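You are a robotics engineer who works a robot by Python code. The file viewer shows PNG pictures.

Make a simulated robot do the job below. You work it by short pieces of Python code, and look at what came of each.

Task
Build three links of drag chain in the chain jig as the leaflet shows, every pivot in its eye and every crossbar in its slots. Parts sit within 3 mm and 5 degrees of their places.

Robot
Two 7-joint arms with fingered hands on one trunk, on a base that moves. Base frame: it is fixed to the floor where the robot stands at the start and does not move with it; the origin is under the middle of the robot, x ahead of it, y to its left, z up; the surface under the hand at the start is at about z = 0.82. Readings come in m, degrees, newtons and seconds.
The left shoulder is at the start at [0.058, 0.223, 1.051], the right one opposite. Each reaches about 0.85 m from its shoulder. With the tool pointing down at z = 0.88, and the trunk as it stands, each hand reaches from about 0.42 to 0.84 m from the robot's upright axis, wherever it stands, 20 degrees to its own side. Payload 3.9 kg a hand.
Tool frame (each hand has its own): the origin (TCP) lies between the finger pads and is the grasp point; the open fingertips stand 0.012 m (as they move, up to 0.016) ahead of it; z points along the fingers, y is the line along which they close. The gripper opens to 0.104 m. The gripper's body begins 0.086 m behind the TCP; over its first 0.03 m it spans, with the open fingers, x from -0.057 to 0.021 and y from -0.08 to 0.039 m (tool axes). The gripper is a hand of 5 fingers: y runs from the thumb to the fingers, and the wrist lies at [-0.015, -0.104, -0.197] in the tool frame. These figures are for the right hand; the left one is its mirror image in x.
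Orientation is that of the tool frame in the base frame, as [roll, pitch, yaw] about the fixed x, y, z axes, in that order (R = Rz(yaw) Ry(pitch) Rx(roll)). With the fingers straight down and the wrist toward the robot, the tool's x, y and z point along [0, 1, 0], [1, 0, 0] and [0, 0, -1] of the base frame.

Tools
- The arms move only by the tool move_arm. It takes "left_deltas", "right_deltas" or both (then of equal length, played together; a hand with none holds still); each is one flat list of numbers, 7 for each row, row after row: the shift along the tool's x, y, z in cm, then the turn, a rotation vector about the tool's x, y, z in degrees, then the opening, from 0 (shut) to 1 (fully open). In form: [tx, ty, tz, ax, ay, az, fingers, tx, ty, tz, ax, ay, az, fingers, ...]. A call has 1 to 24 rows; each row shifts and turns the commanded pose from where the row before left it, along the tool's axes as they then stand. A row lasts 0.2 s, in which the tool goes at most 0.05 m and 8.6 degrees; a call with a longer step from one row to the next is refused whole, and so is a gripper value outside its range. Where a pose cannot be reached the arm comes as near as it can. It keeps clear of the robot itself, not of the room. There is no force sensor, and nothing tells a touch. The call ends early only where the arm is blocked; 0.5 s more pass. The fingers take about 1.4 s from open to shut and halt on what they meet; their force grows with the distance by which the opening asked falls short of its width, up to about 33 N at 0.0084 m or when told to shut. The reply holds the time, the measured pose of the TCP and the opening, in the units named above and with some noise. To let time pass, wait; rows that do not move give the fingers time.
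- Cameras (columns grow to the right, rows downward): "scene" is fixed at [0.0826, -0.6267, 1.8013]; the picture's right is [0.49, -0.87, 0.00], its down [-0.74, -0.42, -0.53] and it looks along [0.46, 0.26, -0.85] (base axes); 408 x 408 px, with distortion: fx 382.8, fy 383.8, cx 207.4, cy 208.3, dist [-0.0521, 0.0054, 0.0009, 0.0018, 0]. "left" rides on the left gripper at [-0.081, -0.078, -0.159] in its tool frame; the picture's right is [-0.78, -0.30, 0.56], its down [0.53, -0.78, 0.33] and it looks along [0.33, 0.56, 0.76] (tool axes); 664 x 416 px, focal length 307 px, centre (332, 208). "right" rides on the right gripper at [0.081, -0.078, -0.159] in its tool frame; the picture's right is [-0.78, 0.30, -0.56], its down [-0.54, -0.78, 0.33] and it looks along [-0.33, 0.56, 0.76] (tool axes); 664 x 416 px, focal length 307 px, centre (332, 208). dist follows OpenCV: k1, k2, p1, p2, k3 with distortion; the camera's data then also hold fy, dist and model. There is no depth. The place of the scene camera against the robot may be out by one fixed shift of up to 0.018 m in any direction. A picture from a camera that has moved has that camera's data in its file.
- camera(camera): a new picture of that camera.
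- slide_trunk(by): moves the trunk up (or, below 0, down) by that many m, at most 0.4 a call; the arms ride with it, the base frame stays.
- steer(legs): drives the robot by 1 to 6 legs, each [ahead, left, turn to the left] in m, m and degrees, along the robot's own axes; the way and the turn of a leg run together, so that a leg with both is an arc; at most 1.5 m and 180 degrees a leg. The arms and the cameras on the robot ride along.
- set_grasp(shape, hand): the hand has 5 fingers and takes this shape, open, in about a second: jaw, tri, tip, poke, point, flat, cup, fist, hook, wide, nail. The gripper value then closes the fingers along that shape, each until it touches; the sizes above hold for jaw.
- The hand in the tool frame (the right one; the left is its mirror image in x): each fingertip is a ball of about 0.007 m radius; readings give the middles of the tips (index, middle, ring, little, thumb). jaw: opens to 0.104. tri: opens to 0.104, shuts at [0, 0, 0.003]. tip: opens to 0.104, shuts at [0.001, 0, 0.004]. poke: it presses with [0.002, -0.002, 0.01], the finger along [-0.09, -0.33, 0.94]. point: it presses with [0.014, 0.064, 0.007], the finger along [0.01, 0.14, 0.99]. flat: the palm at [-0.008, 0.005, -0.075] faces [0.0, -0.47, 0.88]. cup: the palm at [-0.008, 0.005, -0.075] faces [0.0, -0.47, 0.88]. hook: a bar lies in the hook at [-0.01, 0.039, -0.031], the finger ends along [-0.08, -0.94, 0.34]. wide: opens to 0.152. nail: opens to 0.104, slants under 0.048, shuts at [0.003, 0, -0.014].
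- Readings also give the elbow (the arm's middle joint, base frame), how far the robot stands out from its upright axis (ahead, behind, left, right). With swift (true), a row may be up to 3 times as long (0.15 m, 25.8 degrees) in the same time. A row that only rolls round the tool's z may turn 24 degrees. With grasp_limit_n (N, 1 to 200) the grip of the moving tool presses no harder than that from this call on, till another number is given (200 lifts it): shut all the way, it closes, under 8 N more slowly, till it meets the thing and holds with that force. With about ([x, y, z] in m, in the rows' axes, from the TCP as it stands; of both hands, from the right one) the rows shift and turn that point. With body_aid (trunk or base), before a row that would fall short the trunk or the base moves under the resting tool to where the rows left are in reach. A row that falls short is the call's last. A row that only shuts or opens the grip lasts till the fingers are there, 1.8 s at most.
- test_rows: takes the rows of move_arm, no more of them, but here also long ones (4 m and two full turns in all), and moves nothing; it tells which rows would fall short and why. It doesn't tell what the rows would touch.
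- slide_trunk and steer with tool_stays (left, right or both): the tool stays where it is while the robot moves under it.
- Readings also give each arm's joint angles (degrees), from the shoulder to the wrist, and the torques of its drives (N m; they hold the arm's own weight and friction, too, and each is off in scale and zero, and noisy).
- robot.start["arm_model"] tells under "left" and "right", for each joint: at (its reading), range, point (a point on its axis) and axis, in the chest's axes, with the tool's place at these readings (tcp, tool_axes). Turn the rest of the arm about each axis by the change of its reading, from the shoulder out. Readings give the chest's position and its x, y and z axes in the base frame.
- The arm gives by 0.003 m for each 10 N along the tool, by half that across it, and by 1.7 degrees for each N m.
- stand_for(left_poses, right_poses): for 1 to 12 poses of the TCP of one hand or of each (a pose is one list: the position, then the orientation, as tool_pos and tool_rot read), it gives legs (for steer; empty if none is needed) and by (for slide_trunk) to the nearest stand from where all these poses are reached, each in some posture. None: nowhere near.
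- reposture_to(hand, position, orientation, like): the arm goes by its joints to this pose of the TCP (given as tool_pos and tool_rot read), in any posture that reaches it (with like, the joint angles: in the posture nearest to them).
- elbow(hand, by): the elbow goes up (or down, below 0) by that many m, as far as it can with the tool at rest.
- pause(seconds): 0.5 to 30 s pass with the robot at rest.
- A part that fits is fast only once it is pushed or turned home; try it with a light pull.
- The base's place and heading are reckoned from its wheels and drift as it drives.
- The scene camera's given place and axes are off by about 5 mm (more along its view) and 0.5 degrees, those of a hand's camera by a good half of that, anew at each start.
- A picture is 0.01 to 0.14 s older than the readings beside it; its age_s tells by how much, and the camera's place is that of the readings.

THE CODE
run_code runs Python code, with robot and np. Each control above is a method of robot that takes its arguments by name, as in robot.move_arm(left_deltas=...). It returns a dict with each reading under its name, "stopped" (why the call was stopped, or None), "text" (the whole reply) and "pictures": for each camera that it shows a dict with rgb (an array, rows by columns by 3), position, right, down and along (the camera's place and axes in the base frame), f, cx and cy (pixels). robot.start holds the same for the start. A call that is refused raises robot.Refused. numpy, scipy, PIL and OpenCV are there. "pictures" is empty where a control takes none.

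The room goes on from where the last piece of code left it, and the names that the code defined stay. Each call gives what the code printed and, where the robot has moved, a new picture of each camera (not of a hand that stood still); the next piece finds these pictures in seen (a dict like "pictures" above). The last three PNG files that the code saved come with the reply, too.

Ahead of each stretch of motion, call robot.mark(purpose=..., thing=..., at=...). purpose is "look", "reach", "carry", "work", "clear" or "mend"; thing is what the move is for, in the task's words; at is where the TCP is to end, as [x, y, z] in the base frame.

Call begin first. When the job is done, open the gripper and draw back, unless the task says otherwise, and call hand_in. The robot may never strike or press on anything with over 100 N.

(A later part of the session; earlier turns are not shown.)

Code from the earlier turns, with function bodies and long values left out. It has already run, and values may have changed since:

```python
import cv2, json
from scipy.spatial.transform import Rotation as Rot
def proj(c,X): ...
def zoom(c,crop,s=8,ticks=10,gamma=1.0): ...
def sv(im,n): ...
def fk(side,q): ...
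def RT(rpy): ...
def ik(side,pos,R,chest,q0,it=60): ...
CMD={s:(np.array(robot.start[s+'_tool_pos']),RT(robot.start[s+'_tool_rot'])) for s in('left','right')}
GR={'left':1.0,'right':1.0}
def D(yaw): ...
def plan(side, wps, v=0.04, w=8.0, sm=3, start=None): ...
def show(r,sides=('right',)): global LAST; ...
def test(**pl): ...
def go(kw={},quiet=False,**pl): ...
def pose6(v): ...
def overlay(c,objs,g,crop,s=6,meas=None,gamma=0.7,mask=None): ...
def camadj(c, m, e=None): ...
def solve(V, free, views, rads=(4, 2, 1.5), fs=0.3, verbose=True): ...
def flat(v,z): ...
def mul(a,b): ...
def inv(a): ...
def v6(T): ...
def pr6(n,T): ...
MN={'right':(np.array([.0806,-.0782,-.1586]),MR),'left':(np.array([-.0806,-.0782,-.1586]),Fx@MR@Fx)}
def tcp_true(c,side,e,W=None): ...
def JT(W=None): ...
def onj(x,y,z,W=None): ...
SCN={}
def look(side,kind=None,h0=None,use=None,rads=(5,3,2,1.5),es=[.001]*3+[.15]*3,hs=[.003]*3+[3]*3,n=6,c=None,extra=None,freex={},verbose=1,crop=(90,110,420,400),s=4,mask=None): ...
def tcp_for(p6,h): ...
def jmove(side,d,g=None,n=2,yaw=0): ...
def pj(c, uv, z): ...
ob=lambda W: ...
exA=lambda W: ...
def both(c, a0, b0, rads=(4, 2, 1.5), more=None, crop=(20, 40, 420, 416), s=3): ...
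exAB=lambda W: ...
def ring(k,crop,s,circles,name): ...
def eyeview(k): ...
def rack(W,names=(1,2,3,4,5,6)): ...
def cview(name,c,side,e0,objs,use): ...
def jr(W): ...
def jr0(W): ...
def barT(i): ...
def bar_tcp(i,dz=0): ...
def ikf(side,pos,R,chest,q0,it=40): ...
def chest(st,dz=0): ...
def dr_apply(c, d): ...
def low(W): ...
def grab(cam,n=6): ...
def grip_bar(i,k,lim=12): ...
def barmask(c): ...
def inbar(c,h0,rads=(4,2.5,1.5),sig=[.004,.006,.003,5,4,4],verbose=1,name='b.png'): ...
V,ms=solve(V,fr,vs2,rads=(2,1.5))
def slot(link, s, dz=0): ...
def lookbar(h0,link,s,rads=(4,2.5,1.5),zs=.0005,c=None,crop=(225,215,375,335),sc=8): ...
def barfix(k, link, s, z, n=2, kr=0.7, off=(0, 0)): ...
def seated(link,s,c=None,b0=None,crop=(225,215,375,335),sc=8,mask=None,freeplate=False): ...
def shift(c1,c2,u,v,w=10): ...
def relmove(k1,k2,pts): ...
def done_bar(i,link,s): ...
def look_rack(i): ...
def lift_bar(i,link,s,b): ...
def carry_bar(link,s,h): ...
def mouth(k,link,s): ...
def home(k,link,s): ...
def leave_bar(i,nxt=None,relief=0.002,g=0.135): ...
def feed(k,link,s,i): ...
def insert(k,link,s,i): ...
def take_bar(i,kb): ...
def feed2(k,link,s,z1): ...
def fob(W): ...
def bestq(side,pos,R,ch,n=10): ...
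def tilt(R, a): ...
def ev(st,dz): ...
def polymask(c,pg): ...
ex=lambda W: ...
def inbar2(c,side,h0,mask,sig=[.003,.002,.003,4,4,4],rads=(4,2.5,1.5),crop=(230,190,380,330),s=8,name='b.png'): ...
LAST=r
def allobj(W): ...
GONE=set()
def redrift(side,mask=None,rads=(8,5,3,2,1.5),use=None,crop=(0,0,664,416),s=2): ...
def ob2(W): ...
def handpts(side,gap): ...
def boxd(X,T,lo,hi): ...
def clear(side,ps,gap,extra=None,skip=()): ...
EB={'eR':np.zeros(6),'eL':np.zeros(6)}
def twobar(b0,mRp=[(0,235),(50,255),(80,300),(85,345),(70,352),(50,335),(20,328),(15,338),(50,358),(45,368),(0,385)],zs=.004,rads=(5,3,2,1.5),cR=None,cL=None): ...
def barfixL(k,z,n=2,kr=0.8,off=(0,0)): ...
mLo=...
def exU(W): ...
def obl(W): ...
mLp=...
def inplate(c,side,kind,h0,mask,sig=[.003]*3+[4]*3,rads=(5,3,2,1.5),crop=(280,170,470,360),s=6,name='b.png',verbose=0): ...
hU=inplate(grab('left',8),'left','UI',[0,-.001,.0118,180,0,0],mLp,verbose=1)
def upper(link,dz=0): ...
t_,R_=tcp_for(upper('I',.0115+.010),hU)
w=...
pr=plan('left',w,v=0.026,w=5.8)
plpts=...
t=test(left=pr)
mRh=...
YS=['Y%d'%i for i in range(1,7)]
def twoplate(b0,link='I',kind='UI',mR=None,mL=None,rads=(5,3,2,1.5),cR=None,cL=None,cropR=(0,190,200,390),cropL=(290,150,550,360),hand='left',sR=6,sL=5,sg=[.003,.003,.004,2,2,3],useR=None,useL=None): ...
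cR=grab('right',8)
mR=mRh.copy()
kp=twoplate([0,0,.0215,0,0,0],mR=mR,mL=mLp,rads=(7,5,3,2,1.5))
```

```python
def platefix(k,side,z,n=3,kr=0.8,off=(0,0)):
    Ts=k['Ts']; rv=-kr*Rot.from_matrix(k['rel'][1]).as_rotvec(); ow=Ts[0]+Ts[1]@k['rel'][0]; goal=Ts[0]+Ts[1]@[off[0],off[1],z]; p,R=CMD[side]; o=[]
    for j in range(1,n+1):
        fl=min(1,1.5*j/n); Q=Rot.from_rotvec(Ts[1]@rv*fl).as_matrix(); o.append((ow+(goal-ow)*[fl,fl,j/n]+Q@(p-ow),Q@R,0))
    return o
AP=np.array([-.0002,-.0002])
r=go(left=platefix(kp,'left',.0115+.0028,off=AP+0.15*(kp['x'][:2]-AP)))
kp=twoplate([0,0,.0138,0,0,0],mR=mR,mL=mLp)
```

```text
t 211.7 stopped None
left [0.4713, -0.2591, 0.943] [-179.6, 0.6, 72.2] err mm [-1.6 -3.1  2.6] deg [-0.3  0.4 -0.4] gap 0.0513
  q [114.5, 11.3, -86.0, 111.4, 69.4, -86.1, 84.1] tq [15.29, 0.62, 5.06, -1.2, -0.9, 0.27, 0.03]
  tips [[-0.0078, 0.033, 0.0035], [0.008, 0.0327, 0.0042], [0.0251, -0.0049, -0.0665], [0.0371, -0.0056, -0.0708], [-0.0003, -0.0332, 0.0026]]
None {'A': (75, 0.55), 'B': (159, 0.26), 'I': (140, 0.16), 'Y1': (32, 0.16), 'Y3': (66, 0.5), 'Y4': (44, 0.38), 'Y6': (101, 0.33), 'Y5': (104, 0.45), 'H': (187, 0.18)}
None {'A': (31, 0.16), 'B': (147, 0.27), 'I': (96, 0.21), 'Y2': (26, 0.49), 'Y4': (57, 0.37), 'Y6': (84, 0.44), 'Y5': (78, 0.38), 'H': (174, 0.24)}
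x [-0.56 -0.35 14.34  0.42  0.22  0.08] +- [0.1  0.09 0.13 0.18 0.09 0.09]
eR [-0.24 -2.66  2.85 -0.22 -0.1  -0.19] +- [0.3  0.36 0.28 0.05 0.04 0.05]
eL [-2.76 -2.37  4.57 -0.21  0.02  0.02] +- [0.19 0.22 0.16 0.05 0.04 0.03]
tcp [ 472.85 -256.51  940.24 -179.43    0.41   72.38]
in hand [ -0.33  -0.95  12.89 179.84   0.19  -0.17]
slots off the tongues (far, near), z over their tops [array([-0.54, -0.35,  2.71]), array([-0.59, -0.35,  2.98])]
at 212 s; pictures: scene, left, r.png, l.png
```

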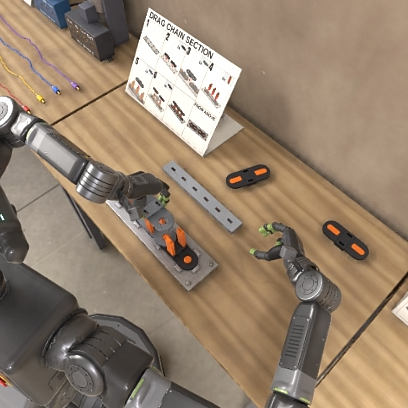

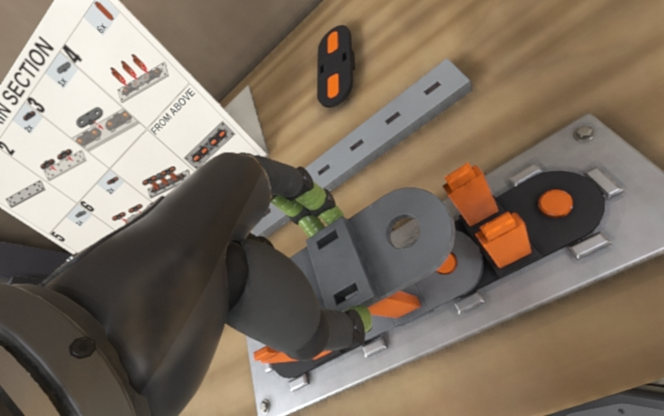

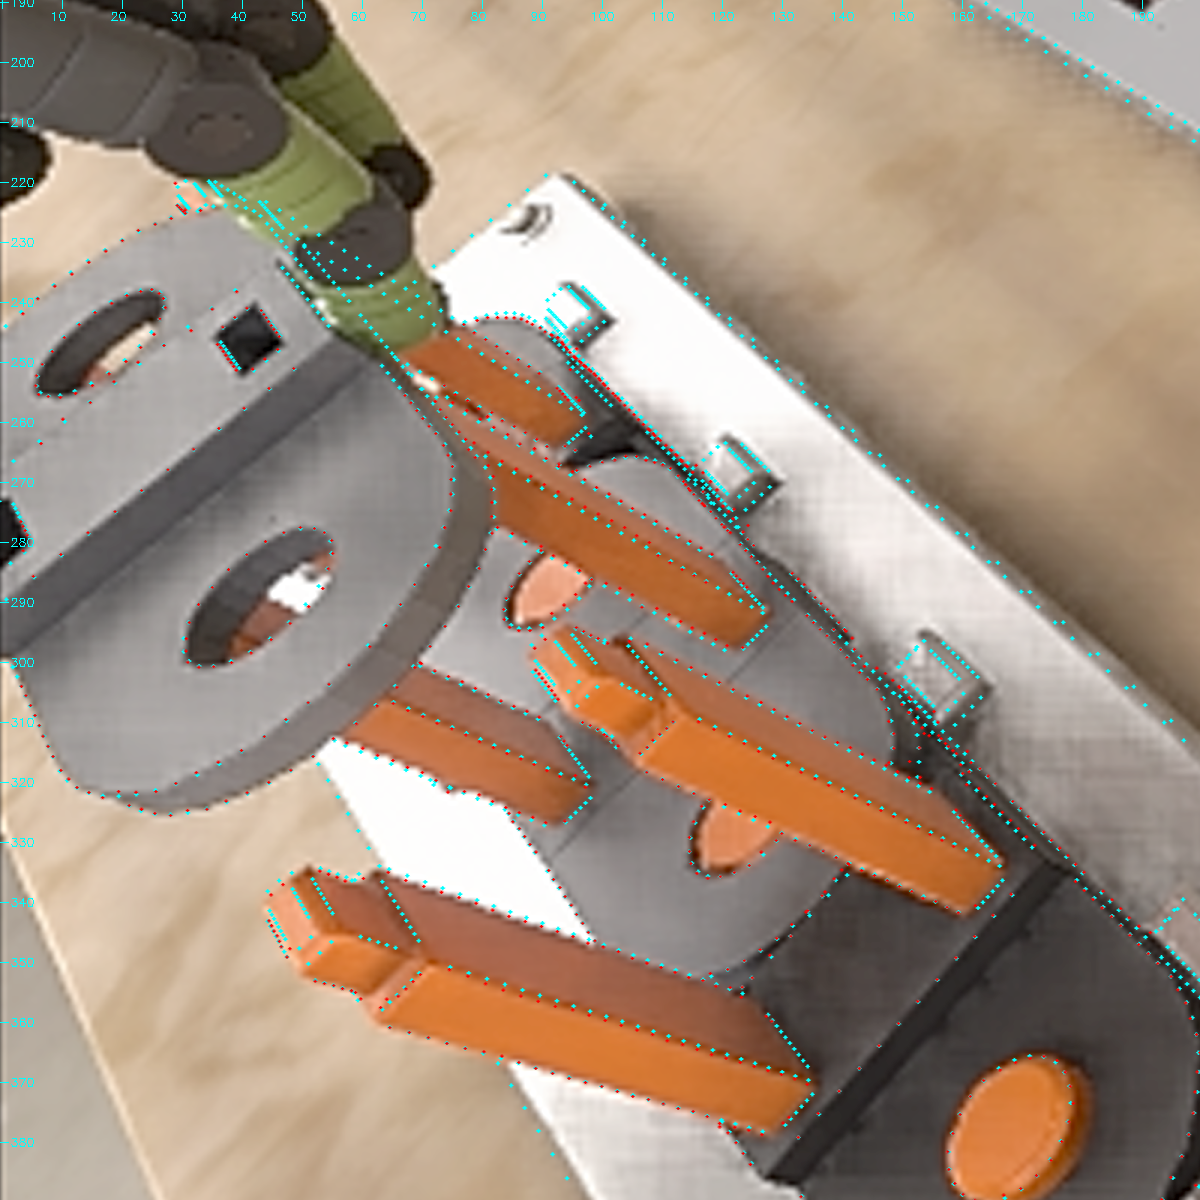

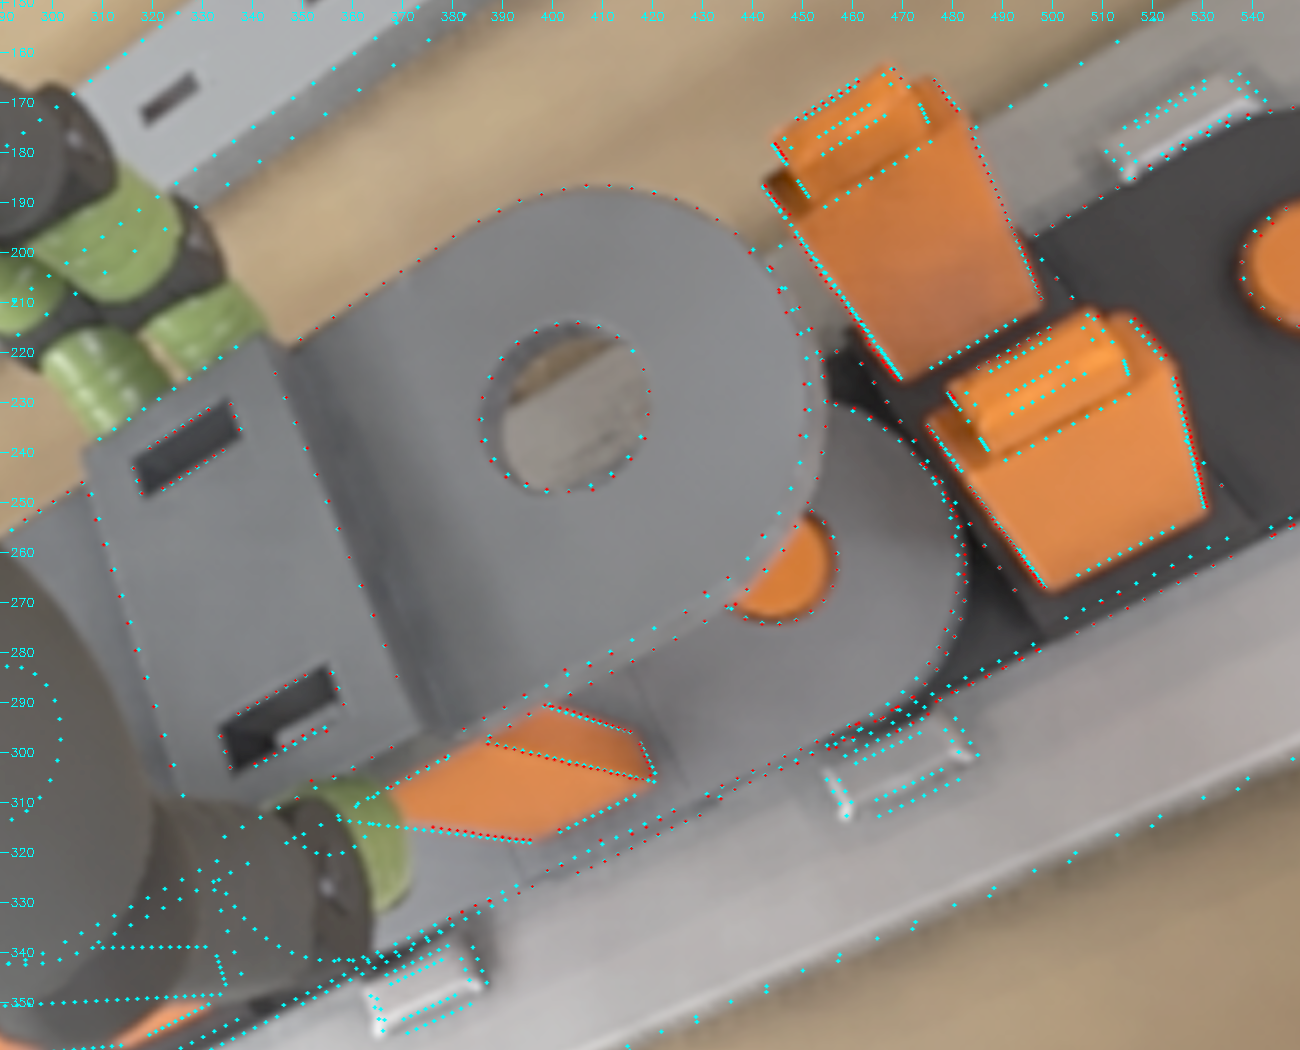

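```python
z0=kp['T'][0][2]
r=go(left=jmove('left',[.0002,.0001,-.007],n=4))
mR=mRh.copy(); cv2.fillPoly(mR,[np.array([(0,165),(60,180),(85,245),(80,263),(62,256),(48,238),(32,222),(0,222)],np.int32)],1)
kp=twoplate([0,0,.0075,0,0,0],mR=mR,mL=mLp); print('hand went down',1000*(z0-kp['T'][0][2]))
```

```text
t 212.8 stopped None
left [0.471, -0.2581, 0.9347] [-179.6, 0.6, 72.2] err mm [-1.8 -1.8  1.5] deg [-0.2 -0.1 -0.2] gap 0.0513
  q [113.7, 11.2, -86.7, 111.6, 68.4, -85.8, 84.6] tq [15.55, -1.4, 5.55, -1.24, -0.85, 0.26, -0.04]
  tips [[-0.0078, 0.033, 0.0035], [0.008, 0.0327, 0.0042], [0.0251, -0.0049, -0.0665], [0.0371, -0.0056, -0.0708], [-0.0003, -0.0332, 0.0026]]
None {'A': (69, 0.55), 'B': (159, 0.26), 'I': (133, 0.18), 'Y1': (26, 0.15), 'Y2': (5, 0.29), 'Y3': (55, 0.6), 'Y4': (34, 0.33), 'Y6': (101, 0.35), 'Y5': (104, 0.43), 'H': (206, 0.17)}
None {'A': (32, 0.24), 'B': (150, 0.24), 'I': (94, 0.18), 'Y2': (32, 0.44), 'Y4': (51, 0.34), 'Y6': (83, 0.42), 'Y5': (77, 0.42), 'H': (174, 0.23)}
x [-0.55 -0.93  6.95  0.68  0.14  0.15] +- [0.09 0.08 0.12 0.17 0.09 0.09]
eR [-0.05 -2.97  2.82 -0.3  -0.1  -0.13] +- [0.33 0.39 0.29 0.05 0.05 0.05]
eL [-2.18 -0.94  5.28 -0.19  0.03  0.1 ] +- [0.18 0.21 0.15 0.05 0.04 0.03]
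tcp [ 473.46 -256.72  932.85 -179.32    0.42   72.4 ]
in hand [ -0.3   -1.    12.89 180.     0.27  -0.23]
slots off the tongues (far, near), z over their tops [array([-0.5 , -0.93, -4.77]), array([-0.6 , -0.93, -4.32])]
hand went down 7.388290327907665
at 213 s; pictures: scene, left, r.png, l.png
```

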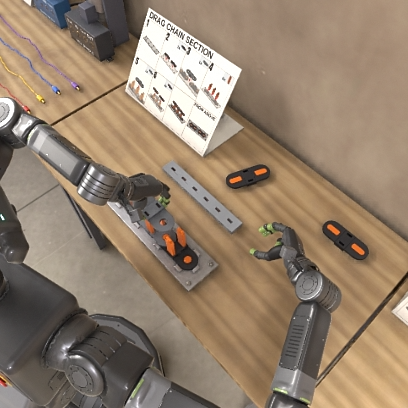

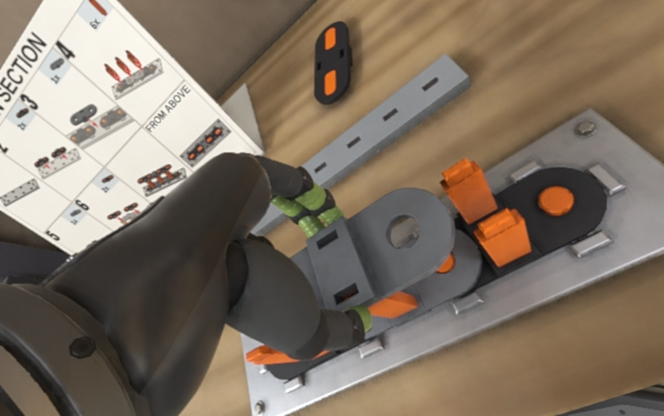

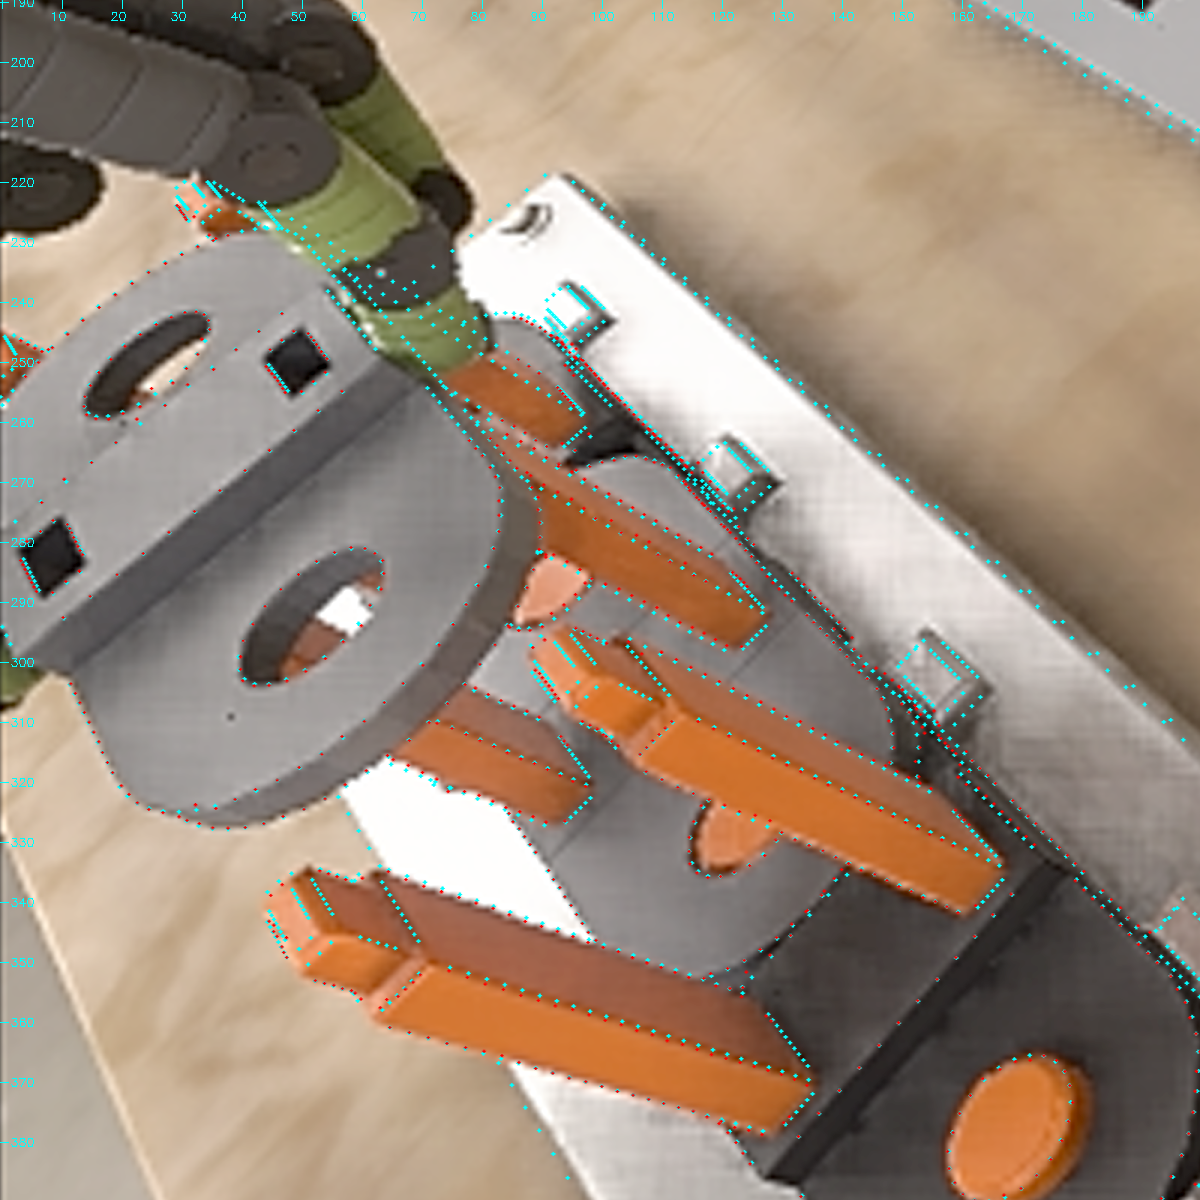

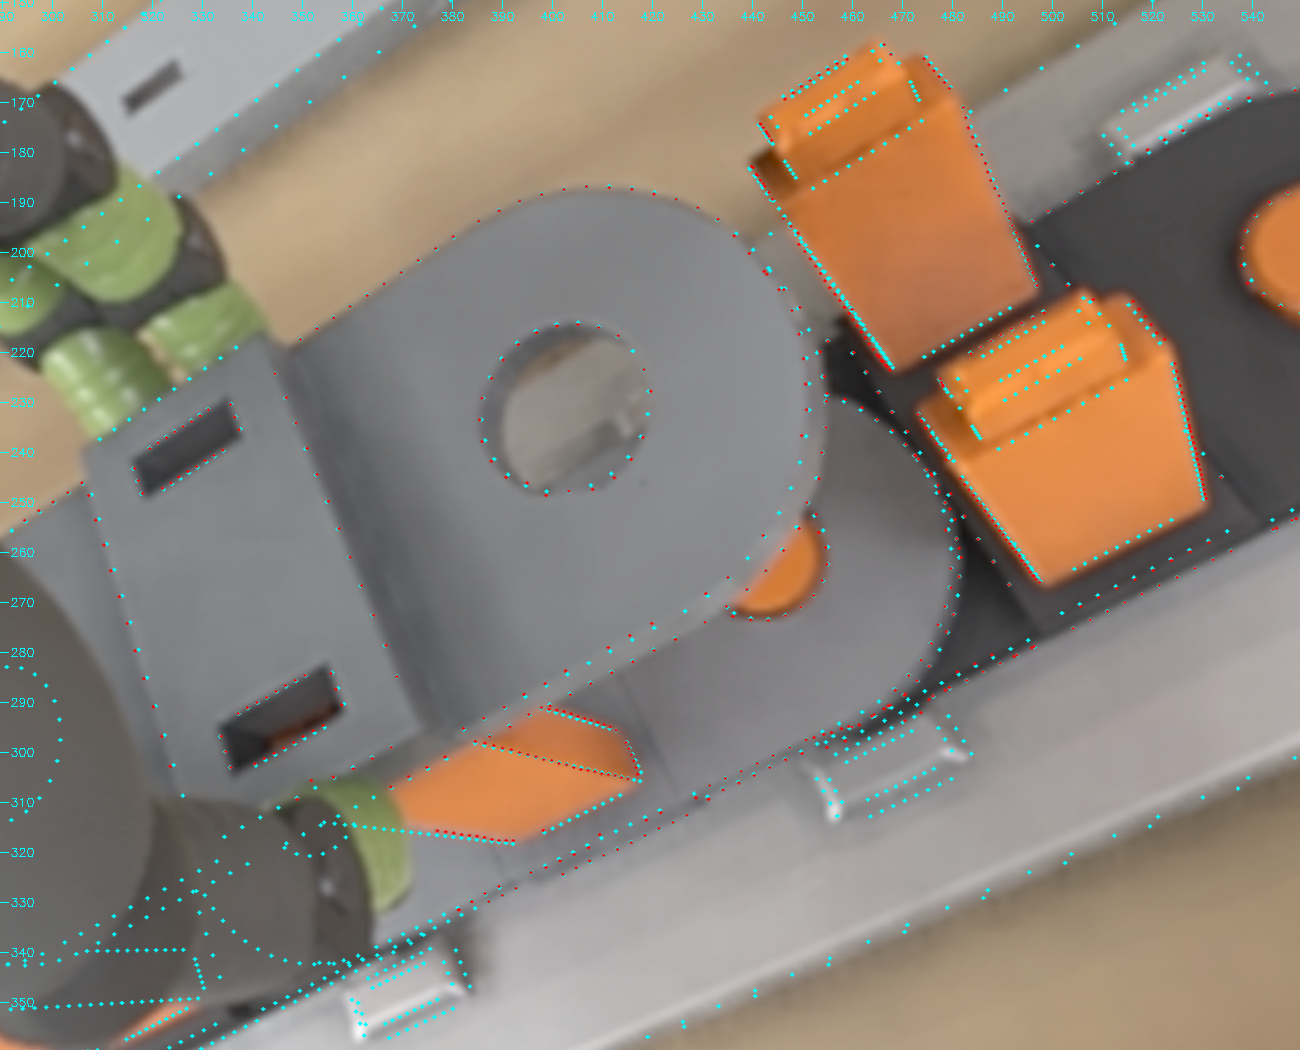

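```python
z0=kp['T'][0][2]
robot.mark(purpose='work',thing='upper inner plate: press home',at=(kp['T'][0]-[0,0,.007]).tolist())
r=go(left=jmove('left',[.0003,.0004,-.0095],n=5))
mR=mRh.copy(); cv2.fillPoly(mR,[np.array([(0,170),(68,185),(93,250),(88,268),(70,261),(56,243),(38,228),(0,232)],np.int32)],1)
kp=twoplate([0,0,.0,0,0,0],mR=mR,mL=mLp); print('hand went down',1000*(z0-kp['T'][0][2]))
```

```text
t 213.9 stopped None
left [0.472, -0.2576, 0.928] [-179.7, 0.6, 72.3] err mm [-1.2 -1.3  4.6] deg [-0.3 -0.3 -0.1] gap 0.0513
  q [112.9, 11.4, -87.7, 112.2, 67.3, -85.2, 85.2] tq [14.29, -0.63, 5.11, -1.32, -0.71, 0.4, -0.12]
  tips [[-0.0078, 0.033, 0.0035], [0.008, 0.0327, 0.0042], [0.0251, -0.0049, -0.0665], [0.0371, -0.0056, -0.0708], [-0.0003, -0.0332, 0.0026]]
None {'A': (61, 0.48), 'B': (158, 0.29), 'I': (127, 0.15), 'Y1': (19, 0.18), 'Y2': (12, 0.4), 'Y3': (47, 0.52), 'Y4': (25, 0.43), 'Y6': (102, 0.32), 'Y5': (104, 0.43), 'H': (222, 0.16)}
None {'A': (32, 0.13), 'B': (143, 0.24), 'I': (85, 0.18), 'Y2': (34, 0.44), 'Y4': (43, 0.19), 'Y6': (107, 0.48), 'Y5': (83, 0.35), 'H': (174, 0.26)}
x [ 0.18 -0.72 -0.26  0.35  0.31  0.19] +- [0.09 0.07 0.12 0.17 0.09 0.08]
eR [-0.2  -3.36  2.67 -0.31 -0.07 -0.19] +- [0.33 0.39 0.28 0.05 0.05 0.05]
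eL [-1.13 -2.54  4.22 -0.29  0.09  0.12] +- [0.17 0.2  0.14 0.05 0.04 0.03]
tcp [ 473.6  -255.86  925.38 -179.31    0.44   72.42]
in hand [ -0.42  -1.09  12.63 179.66   0.13  -0.25]
slots off the tongues (far, near), z over their tops [array([  0.25,  -0.72, -11.87]), array([  0.12,  -0.72, -11.64])]
hand went down 7.473474751619191
at 214 s; pictures: scene, left, r.png, l.png
```

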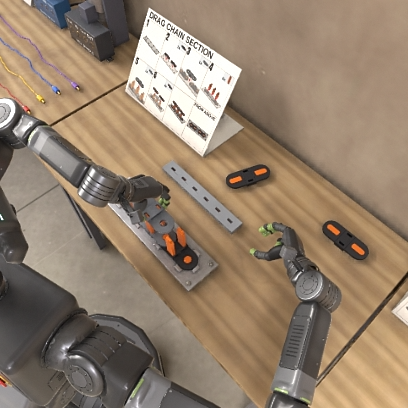

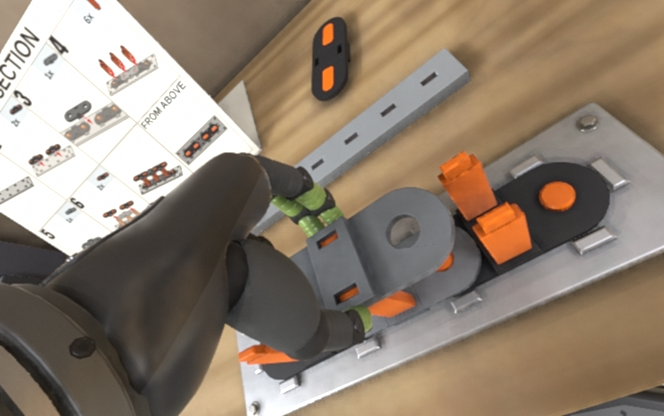

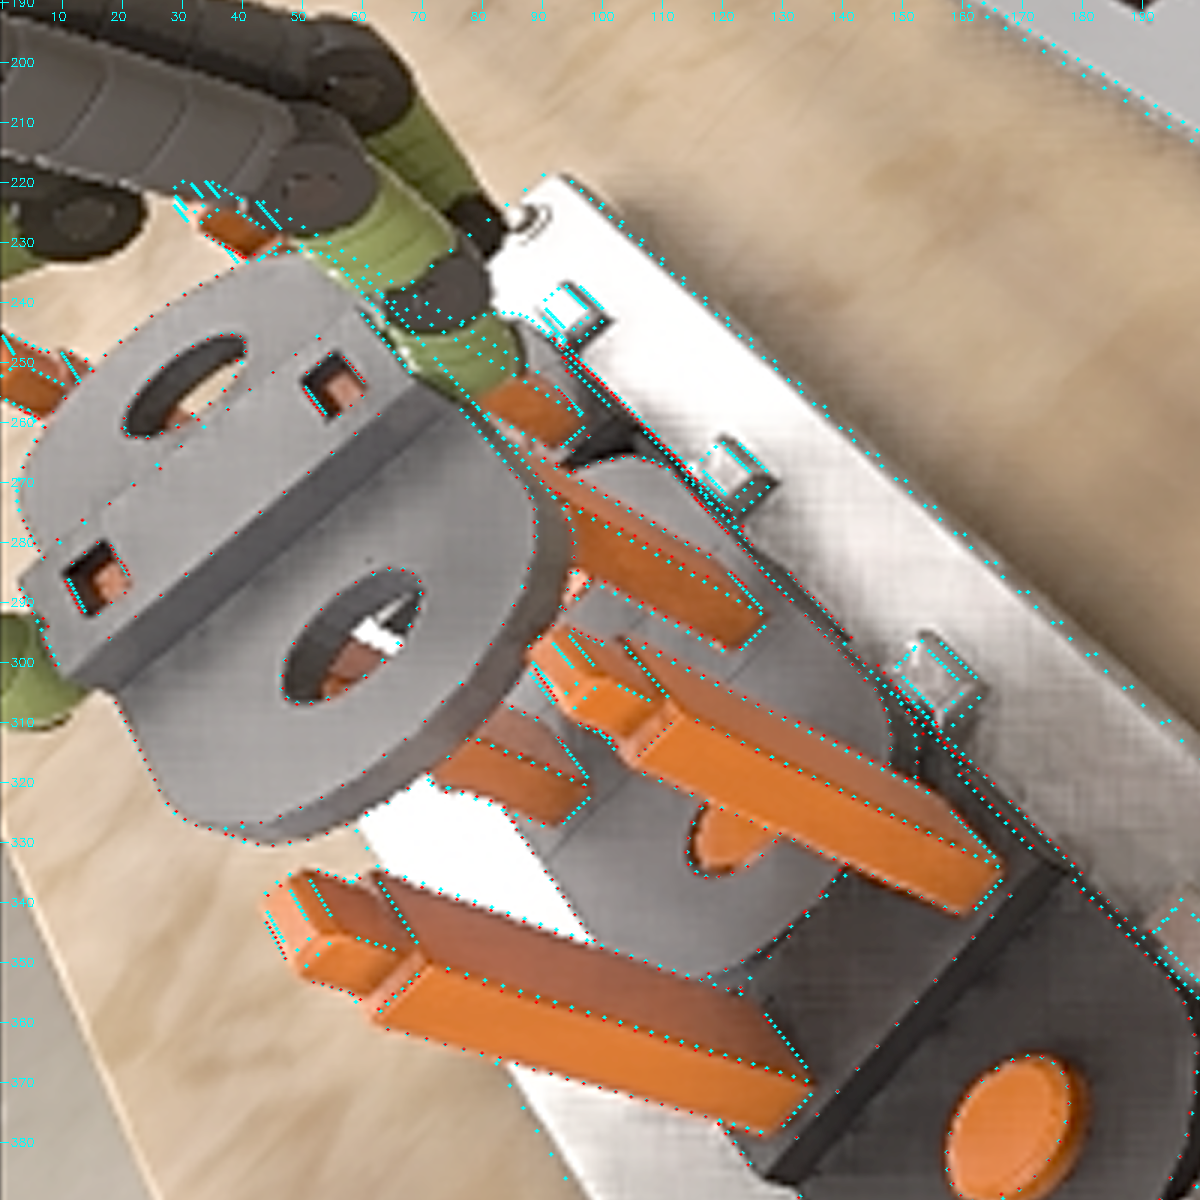

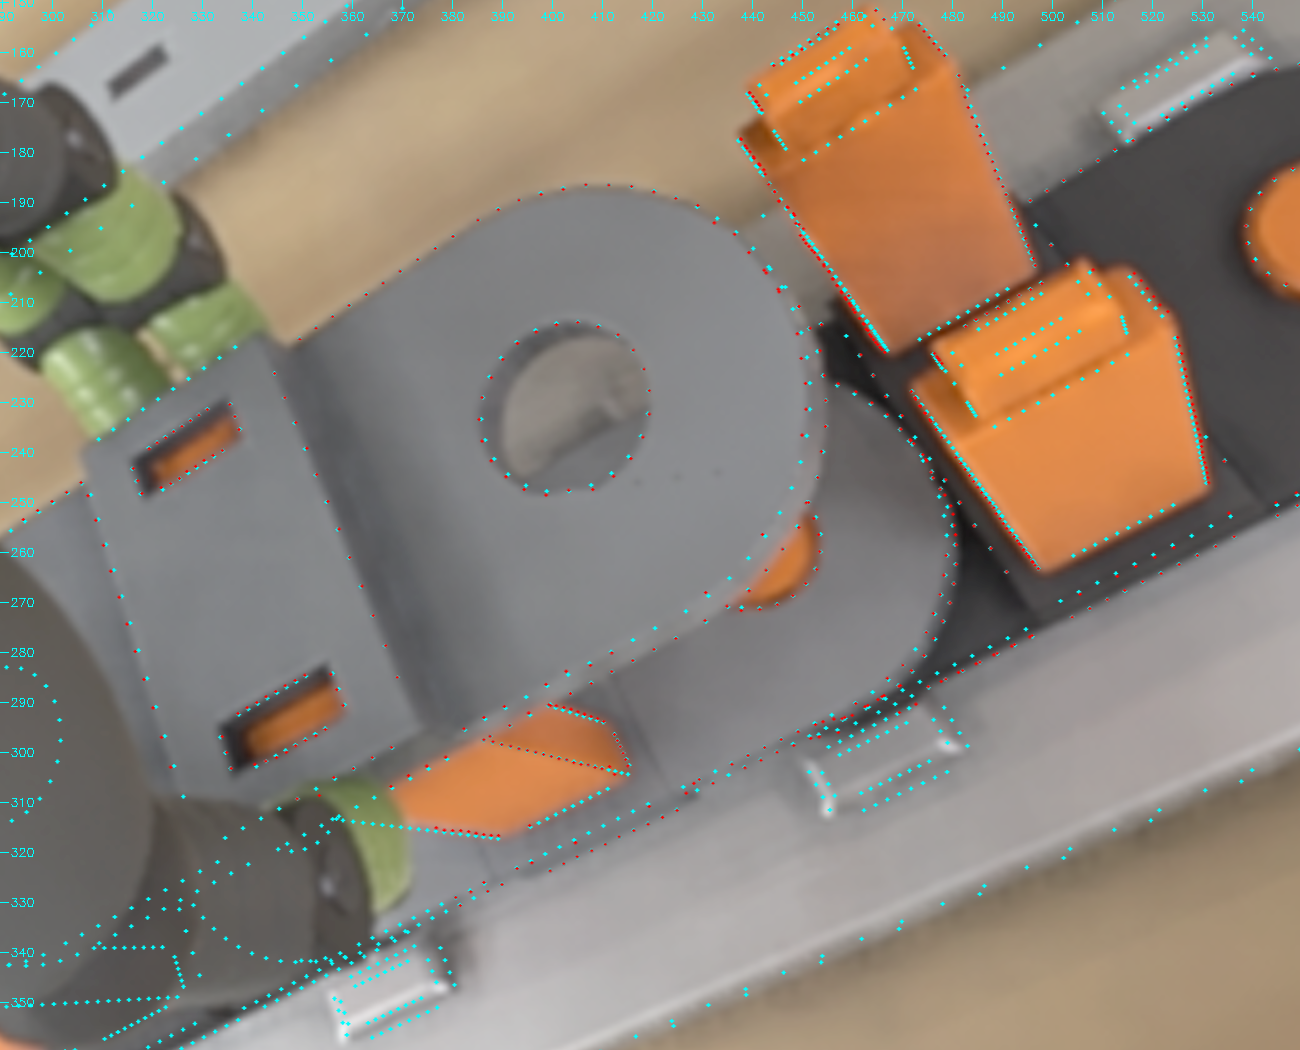

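```python
ch=(np.array(LAST['chest position']),np.array(LAST['chest axes']).T); qR=np.array(LAST['right_joint angles']); print(qR,ch[0])
print(np.round(ch[0]+ch[1]@fk('right',qR)[0],4),LAST['right_tool_pos'])
tD=np.array([.707,-.7355,.93]); RD=D(73.3)
cands=[]
for q0 in([101,53,-98,43,91,-49,8],[100,70,-86,70,126,-89,-80],[90,75,-85,50,90,-50,0],[70,80,-70,50,90,-50,0],[50,85,-50,50,90,-50,0],qR):
    q,e=ik('right',tD,RD,ch,np.array(q0,float)); 
    P=[fk('right',qR+(q-qR)*f) for f in np.linspace(0,1,11)]
    print(np.round(q),round(e,4)); print('  tcp',[np.round(ch[0]+ch[1]@p[0],2).tolist() for p in P[::2]]); print('  elbow',[np.round(ch[0]+ch[1]@p[2][3],2).tolist() for p in P[::2]])
# left parking views
for pos,yw in(([.56,.05,.99],25),([.56,.07,.99],10),([.55,.03,1.0],35)):
    T_=(np.array(pos),D(yw)); t,R=mul(T_,MN['left']); c_=dict(seen['left']); c_['position']=t; c_['right'],c_['down'],c_['along']=R.T
    print(pos,yw,np.round(t,3),np.round(proj(c_,np.array([onj(.16,0,.098),onj(.09,0,.098),onj(-.09,0,.098),onj(-.16,0,.098),onj(.09,0,.01)]))).tolist())
```

```text
[-26.5  88.9  39.9  99.  133.1 -50.1  10.1] [ 0.0612 -0.1776  1.0561]
[ 0.5193 -0.5404  0.9501] [0.5209, -0.544, 0.9474]
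[112.  52. -98.  42.  89. -60.   7.] 0.0
  tcp [[0.52, -0.54, 0.95], [0.54, -0.63, 0.9], [0.57, -0.65, 0.83], [0.62, -0.65, 0.8], [0.67, -0.66, 0.82], [0.71, -0.74, 0.93]]
  elbow [[0.12, -0.73, 1.05], [0.11, -0.72, 1.0], [0.15, -0.71, 0.97], [0.21, -0.69, 0.96], [0.28, -0.67, 1.01], [0.31, -0.65, 1.09]]
[112.  52. -98.  43.  90. -60.   7.] 0.0003
  tcp [[0.52, -0.54, 0.95], [0.54, -0.63, 0.9], [0.57, -0.65, 0.83], [0.62, -0.65, 0.79], [0.67, -0.66, 0.82], [0.71, -0.74, 0.93]]
  elbow [[0.12, -0.73, 1.05], [0.11, -0.72, 1.0], [0.15, -0.71, 0.97], [0.21, -0.69, 0.96], [0.28, -0.67, 1.01], [0.31, -0.65, 1.09]]
[106.  52. -83.  42.  79. -64.   7.] 0.0
  tcp [[0.52, -0.54, 0.95], [0.54, -0.63, 0.9], [0.57, -0.67, 0.85], [0.62, -0.67, 0.81], [0.67, -0.68, 0.83], [0.71, -0.74, 0.93]]
  elbow [[0.12, -0.73, 1.05], [0.11, -0.72, 1.0], [0.14, -0.71, 0.97], [0.21, -0.7, 0.96], [0.27, -0.67, 1.0], [0.31, -0.65, 1.07]]
[ 98.  51. -63.  42.  66. -69.   5.] 0.0002
  tcp [[0.52, -0.54, 0.95], [0.54, -0.64, 0.91], [0.57, -0.69, 0.86], [0.61, -0.7, 0.83], [0.67, -0.7, 0.84], [0.71, -0.74, 0.93]]
  elbow [[0.12, -0.73, 1.05], [0.11, -0.72, 1.0], [0.14, -0.71, 0.96], [0.2, -0.7, 0.95], [0.27, -0.67, 0.98], [0.32, -0.64, 1.05]]
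[ 90.  47. -40.  42.  51. -75.   1.] 0.0
  tcp [[0.52, -0.54, 0.95], [0.54, -0.65, 0.92], [0.56, -0.72, 0.88], [0.61, -0.74, 0.84], [0.66, -0.73, 0.85], [0.71, -0.74, 0.93]]
  elbow [[0.12, -0.73, 1.05], [0.11, -0.72, 1.0], [0.14, -0.71, 0.96], [0.2, -0.69, 0.94], [0.27, -0.66, 0.96], [0.33, -0.63, 1.03]]
[-52. 134.  37.  42. 125. -47.   2.] 0.0
  tcp [[0.52, -0.54, 0.95], [0.56, -0.6, 0.93], [0.59, -0.65, 0.91], [0.63, -0.69, 0.91], [0.67, -0.72, 0.92], [0.71, -0.74, 0.93]]
  elbow [[0.12, -0.73, 1.05], [0.15, -0.72, 1.08], [0.19, -0.71, 1.11], [0.23, -0.69, 1.13], [0.27, -0.66, 1.14], [0.31, -0.63, 1.15]]
[0.56, 0.05, 0.99] 25 [0.454 0.087 1.149] [[423.0, 104.0], [442.0, 39.0], [484.0, -105.0], [498.0, -154.0], [464.0, 96.0]]
[0.56, 0.07, 0.99] 10 [0.467 0.133 1.149] [[376.0, 100.0], [379.0, 47.0], [386.0, -60.0], [387.0, -93.0], [409.0, 97.0]]
[0.55, 0.03, 1.0] 35 [0.439 0.048 1.159] [[443.0, 132.0], [476.0, 62.0], [554.0, -107.0], [583.0, -168.0], [492.0, 118.0]]
at 214 s; pictures: none, as the robot has not moved
```

```python
SCN['UU']=('UI',upper('I')); p,R=CMD['left']; g=0.68
p1=p+[0,0,.0018]
a=[(p1,R,0),(p1,R,g)]+[(p1+[0,0,z],R,g) for z in(.006,.018)]
PK=np.array([.56,.04,.985]); RK=D(18)@RT([-24,0,0]); print(RK[:,2])
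t,Rr=mul((PK,RK),MN['left']); c_=dict(seen['left']); c_['position']=t; c_['right'],c_['down'],c_['along']=Rr.T
print(np.round(t,3),np.round(proj(c_,np.array([onj(.16,0,.098),onj(.09,0,.098),onj(-.09,0,.098),onj(-.16,0,.098),onj(.09,0,.01)]))).tolist())
g0=GR['left']; GR['left']=g
pr=plan('left',[(p1+[.002,.006,.05],R,g,.025),(PK,RK,0.8)],v=0.042,w=8,sm=2,start=(a[-1][0],R)); GR['left']=g0
print(clear('left',pr,.07)); t=test(left=a+pr)
if 'every row' in t['text']:
    robot.mark(purpose='clear',thing='upper inner plate',at=PK.tolist()); r=go(left=a+pr)
```

```text
[ 0.12568853 -0.38682953 -0.91354546]
[0.441 0.144 1.098] [[436.0, 162.0], [453.0, 115.0], [483.0, 30.0], [492.0, 5.0], [485.0, 171.0]]
[(25, 'Y4'), (40, 'Y3'), (46, 'Y2'), (41, 'Y2'), (52, 'Y1'), (66, 'Y1'), (92, 'Y1'), (124, 'Y1'), (158, 'Y1'), (176, 'Y1')]
14 rows: every row is in reach
left fingertips at the last pose, as now bent (base frame): [[0.559, 0.006, 0.995], [0.575, 0.01, 0.995], [0.571, 0.076, 1.044], [0.581, 0.083, 1.048], [0.549, 0.066, 0.969]]
t 218.0 stopped None
left [0.5586, 0.0389, 0.9872] [155.3, -0.6, 17.8] err mm [-1.4 -1.1  2.2] deg [-0.5 -0.8 -0.2] gap 0.0827
  q [90.0, 64.6, -62.9, 95.4, 129.5, -62.2, -47.2] tq [13.49, 0.02, 6.01, -0.1, 0.66, 0.77, -0.09]
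  tips [[-0.0093, 0.0484, 0.004], [0.008, 0.0479, 0.0047], [0.0247, -0.0077, -0.0549], [0.0357, -0.0071, -0.0615], [0.0005, -0.0489, 0.0027]]
at 218 s; pictures: scene, left
```

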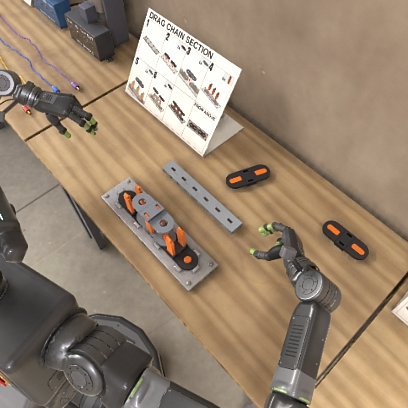

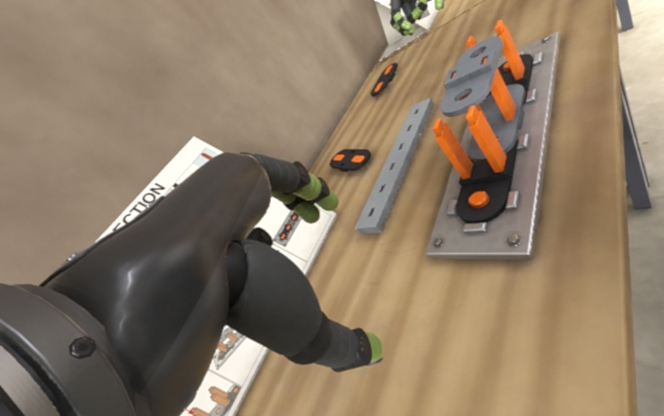

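```python
ch=(np.array(LAST['chest position']),np.array(LAST['chest axes']).T); qR=np.array(LAST['right_joint angles'])
for pos in([.58,-.66,.98],[.60,-.70,.98],[.62,-.74,1.0],[.66,-.74,1.0],[.55,-.62,.97]):
  for q0 in([100,80,-87,80,110,-60,5],[60,85,-50,80,110,-60,5]):
    q,e=ik('right',np.array(pos),D(76),ch,np.array(q0,float)); P=[fk('right',qR+(q-qR)*f) for f in np.linspace(0,1,11)]
    print(pos,np.round(q),round(e,4),'low',round(min((ch[0]+ch[1]@p[0])[2] for p in P),3),[np.round(ch[0]+ch[1]@p[0],2).tolist() for p in P[3:9:2]])
```

```text
[0.58, -0.66, 0.98] [115.  76. -84.  91.  76. -77.  29.] 0.0 low 0.911 [[0.52, -0.58, 0.92], [0.54, -0.59, 0.91], [0.56, -0.6, 0.92]]
[0.58, -0.66, 0.98] [ 83.  71. -43.  91.  67. -87.  26.] 0.0 low 0.915 [[0.52, -0.59, 0.92], [0.53, -0.61, 0.91], [0.55, -0.63, 0.92]]
[0.6, -0.7, 0.98] [114.  73. -85.  80.  78. -75.  21.] 0.0001 low 0.905 [[0.53, -0.59, 0.92], [0.55, -0.61, 0.9], [0.58, -0.63, 0.91]]
[0.6, -0.7, 0.98] [ 85.  69. -44.  80.  66. -85.  17.] 0.0 low 0.912 [[0.53, -0.61, 0.92], [0.54, -0.64, 0.91], [0.56, -0.66, 0.92]]
[0.62, -0.74, 1.0] [116.  68. -84.  65.  80. -75.  10.] 0.0002 low 0.899 [[0.54, -0.62, 0.91], [0.57, -0.64, 0.9], [0.6, -0.67, 0.91]]
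[0.62, -0.74, 1.0] [ 92.  63. -44.  65.  63. -86.   7.] 0.0001 low 0.912 [[0.54, -0.64, 0.93], [0.56, -0.68, 0.91], [0.59, -0.7, 0.92]]
[0.66, -0.74, 1.0] [115.  60. -85.  53.  81. -73.   6.] 0.0 low 0.871 [[0.55, -0.64, 0.9], [0.58, -0.66, 0.87], [0.63, -0.67, 0.88]]
[0.66, -0.74, 1.0] [ 97.  56. -47.  53.  60. -84.   2.] 0.0 low 0.89 [[0.54, -0.66, 0.92], [0.57, -0.7, 0.89], [0.62, -0.71, 0.9]]
[0.55, -0.62, 0.97] [114.  79. -84. 103.  75. -79.  38.] 0.0 low 0.915 [[0.51, -0.55, 0.92], [0.52, -0.56, 0.91], [0.53, -0.57, 0.92]]
[0.55, -0.62, 0.97] [ 78.  75. -42. 104.  68. -88.  35.] 0.0 low 0.916 [[0.51, -0.56, 0.92], [0.51, -0.58, 0.92], [0.52, -0.59, 0.92]]
at 218 s; pictures: none, as the robot has not moved
```

```python
Dw=flat(V['Dp'],V['zt']); HD=np.array([0.0,-.001,.0128,180,0,0]); TD=mul(Dw,inv(pose6(HD))); pr6('TD',TD)
tp=np.array([.61,-.72,.99]); q,e=ik('right',tp,D(75),ch,np.array([100,72,-70,75,80,-75,14.])); print(np.round(q))
robot.mark(purpose='reach',thing='upper outer plate (first)',at=TD[0].tolist())
r=robot.reposture_to(hand='right',position=tp.tolist(),orientation=[180,0,75],like=q.tolist())
CMD['right']=(tp,D(75)); show(r); print(r['right_elbow'])
```

```text
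TD [ 708.11 -735.81  831.44  180.      0.     73.35]
[105.  70. -70.  74.  74. -79.  16.]
t 222.7 stopped None
right [0.6102, -0.7199, 0.9902] [-179.8, 0.0, 74.9] err mm [0.2 0.1 0.2] deg [ 0.1  0.2 -0.1] gap 0.0464
  q [102.0, 69.8, -65.6, 74.0, 72.2, -80.2, 16.3] tq [12.74, -0.26, 6.65, 0.69, -0.26, 0.6, 0.1]
  tips [[0.008, 0.0301, 0.0042], [-0.009, 0.0307, 0.0037], [-0.0255, -0.0067, -0.0551], [-0.036, -0.008, -0.0618], [0.0001, -0.0309, 0.0037]]
[0.2303, -0.7008, 1.0623]
at 223 s; pictures: scene, right
```

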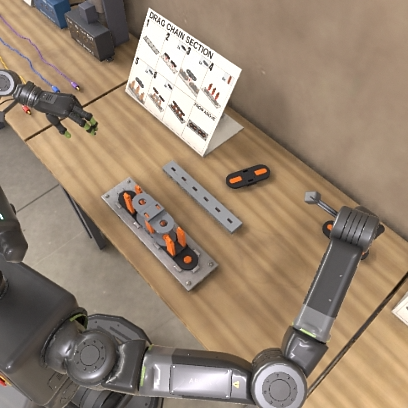

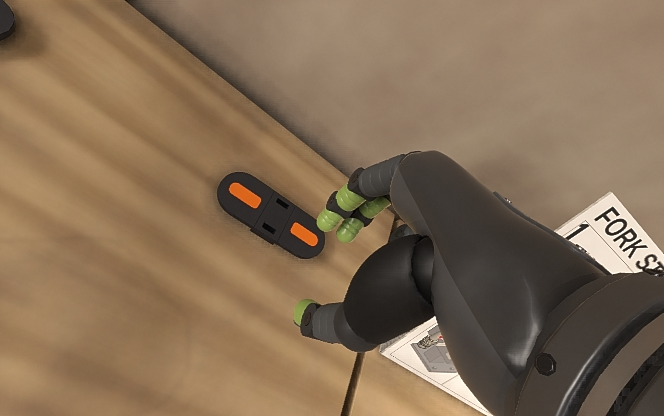

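```python
pr=plan('right',[(TD[0]+[-.008,0,.075],TD[1],0.72),(TD[0]+[0,0,.036],TD[1],0.72,.022)],v=0.04,sm=2)
t=test(right=pr)
if 'every row' in t['text']: r=go(right=pr)
mRo=mLo[:,::-1].copy()
def exP(name):
    return lambda W:{'P':('UO',flat(W['u'],W['zt']))}
kd=look('right',extra=exP('Dp'),freex={'u':(V['Dp'],[.003,.003,1])},use=['P'],es=[.001,.001,.002]+[.15]*3,rads=(8,5,3,2,1.5),mask=mRo,crop=(185,185,385,370),s=6)
hD=mul(inv(kd['T']),flat(kd['W']['u'],V['zt'])); pr6('plate in tool',hD)
```

```text
6 rows: every row is in reach
right fingertips at the last pose, as now bent (base frame): [[0.739, -0.737, 0.863], [0.735, -0.753, 0.863], [0.694, -0.758, 0.922], [0.69, -0.768, 0.929], [0.678, -0.727, 0.864]]
t 225.2 stopped None
right [0.7097, -0.7351, 0.866] [180.0, -0.1, 73.5] err mm [ 1.6  0.7 -1.4] deg [ 0.1 -0.   0.2] gap 0.0761
  q [92.2, 52.8, -67.9, 44.5, 71.1, -61.1, 7.0] tq [16.99, 2.32, 5.45, 1.02, -0.04, 0.69, 0.07]
  tips [[0.0092, 0.0437, 0.0037], [-0.0094, 0.0443, 0.0039], [-0.0255, -0.0067, -0.0551], [-0.036, -0.008, -0.0618], [0.0, -0.0448, 0.0032]]
None {'P': (187, 0.26)}
e [-0.19 -0.09  0.37 -0.03 -0.06 -0.01] +- [0.89 0.93 0.83 0.14 0.14 0.15]
u [ 706.16 -736.8    73.05] +- [1.15 1.17 0.19]
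tcp [ 709.86 -735.29  866.56 -179.89   -0.09   73.62]
plate in tool [ -2.56  -3.03  47.92 179.89  -0.09   0.57]
at 225 s; pictures: scene, right, r.png
```

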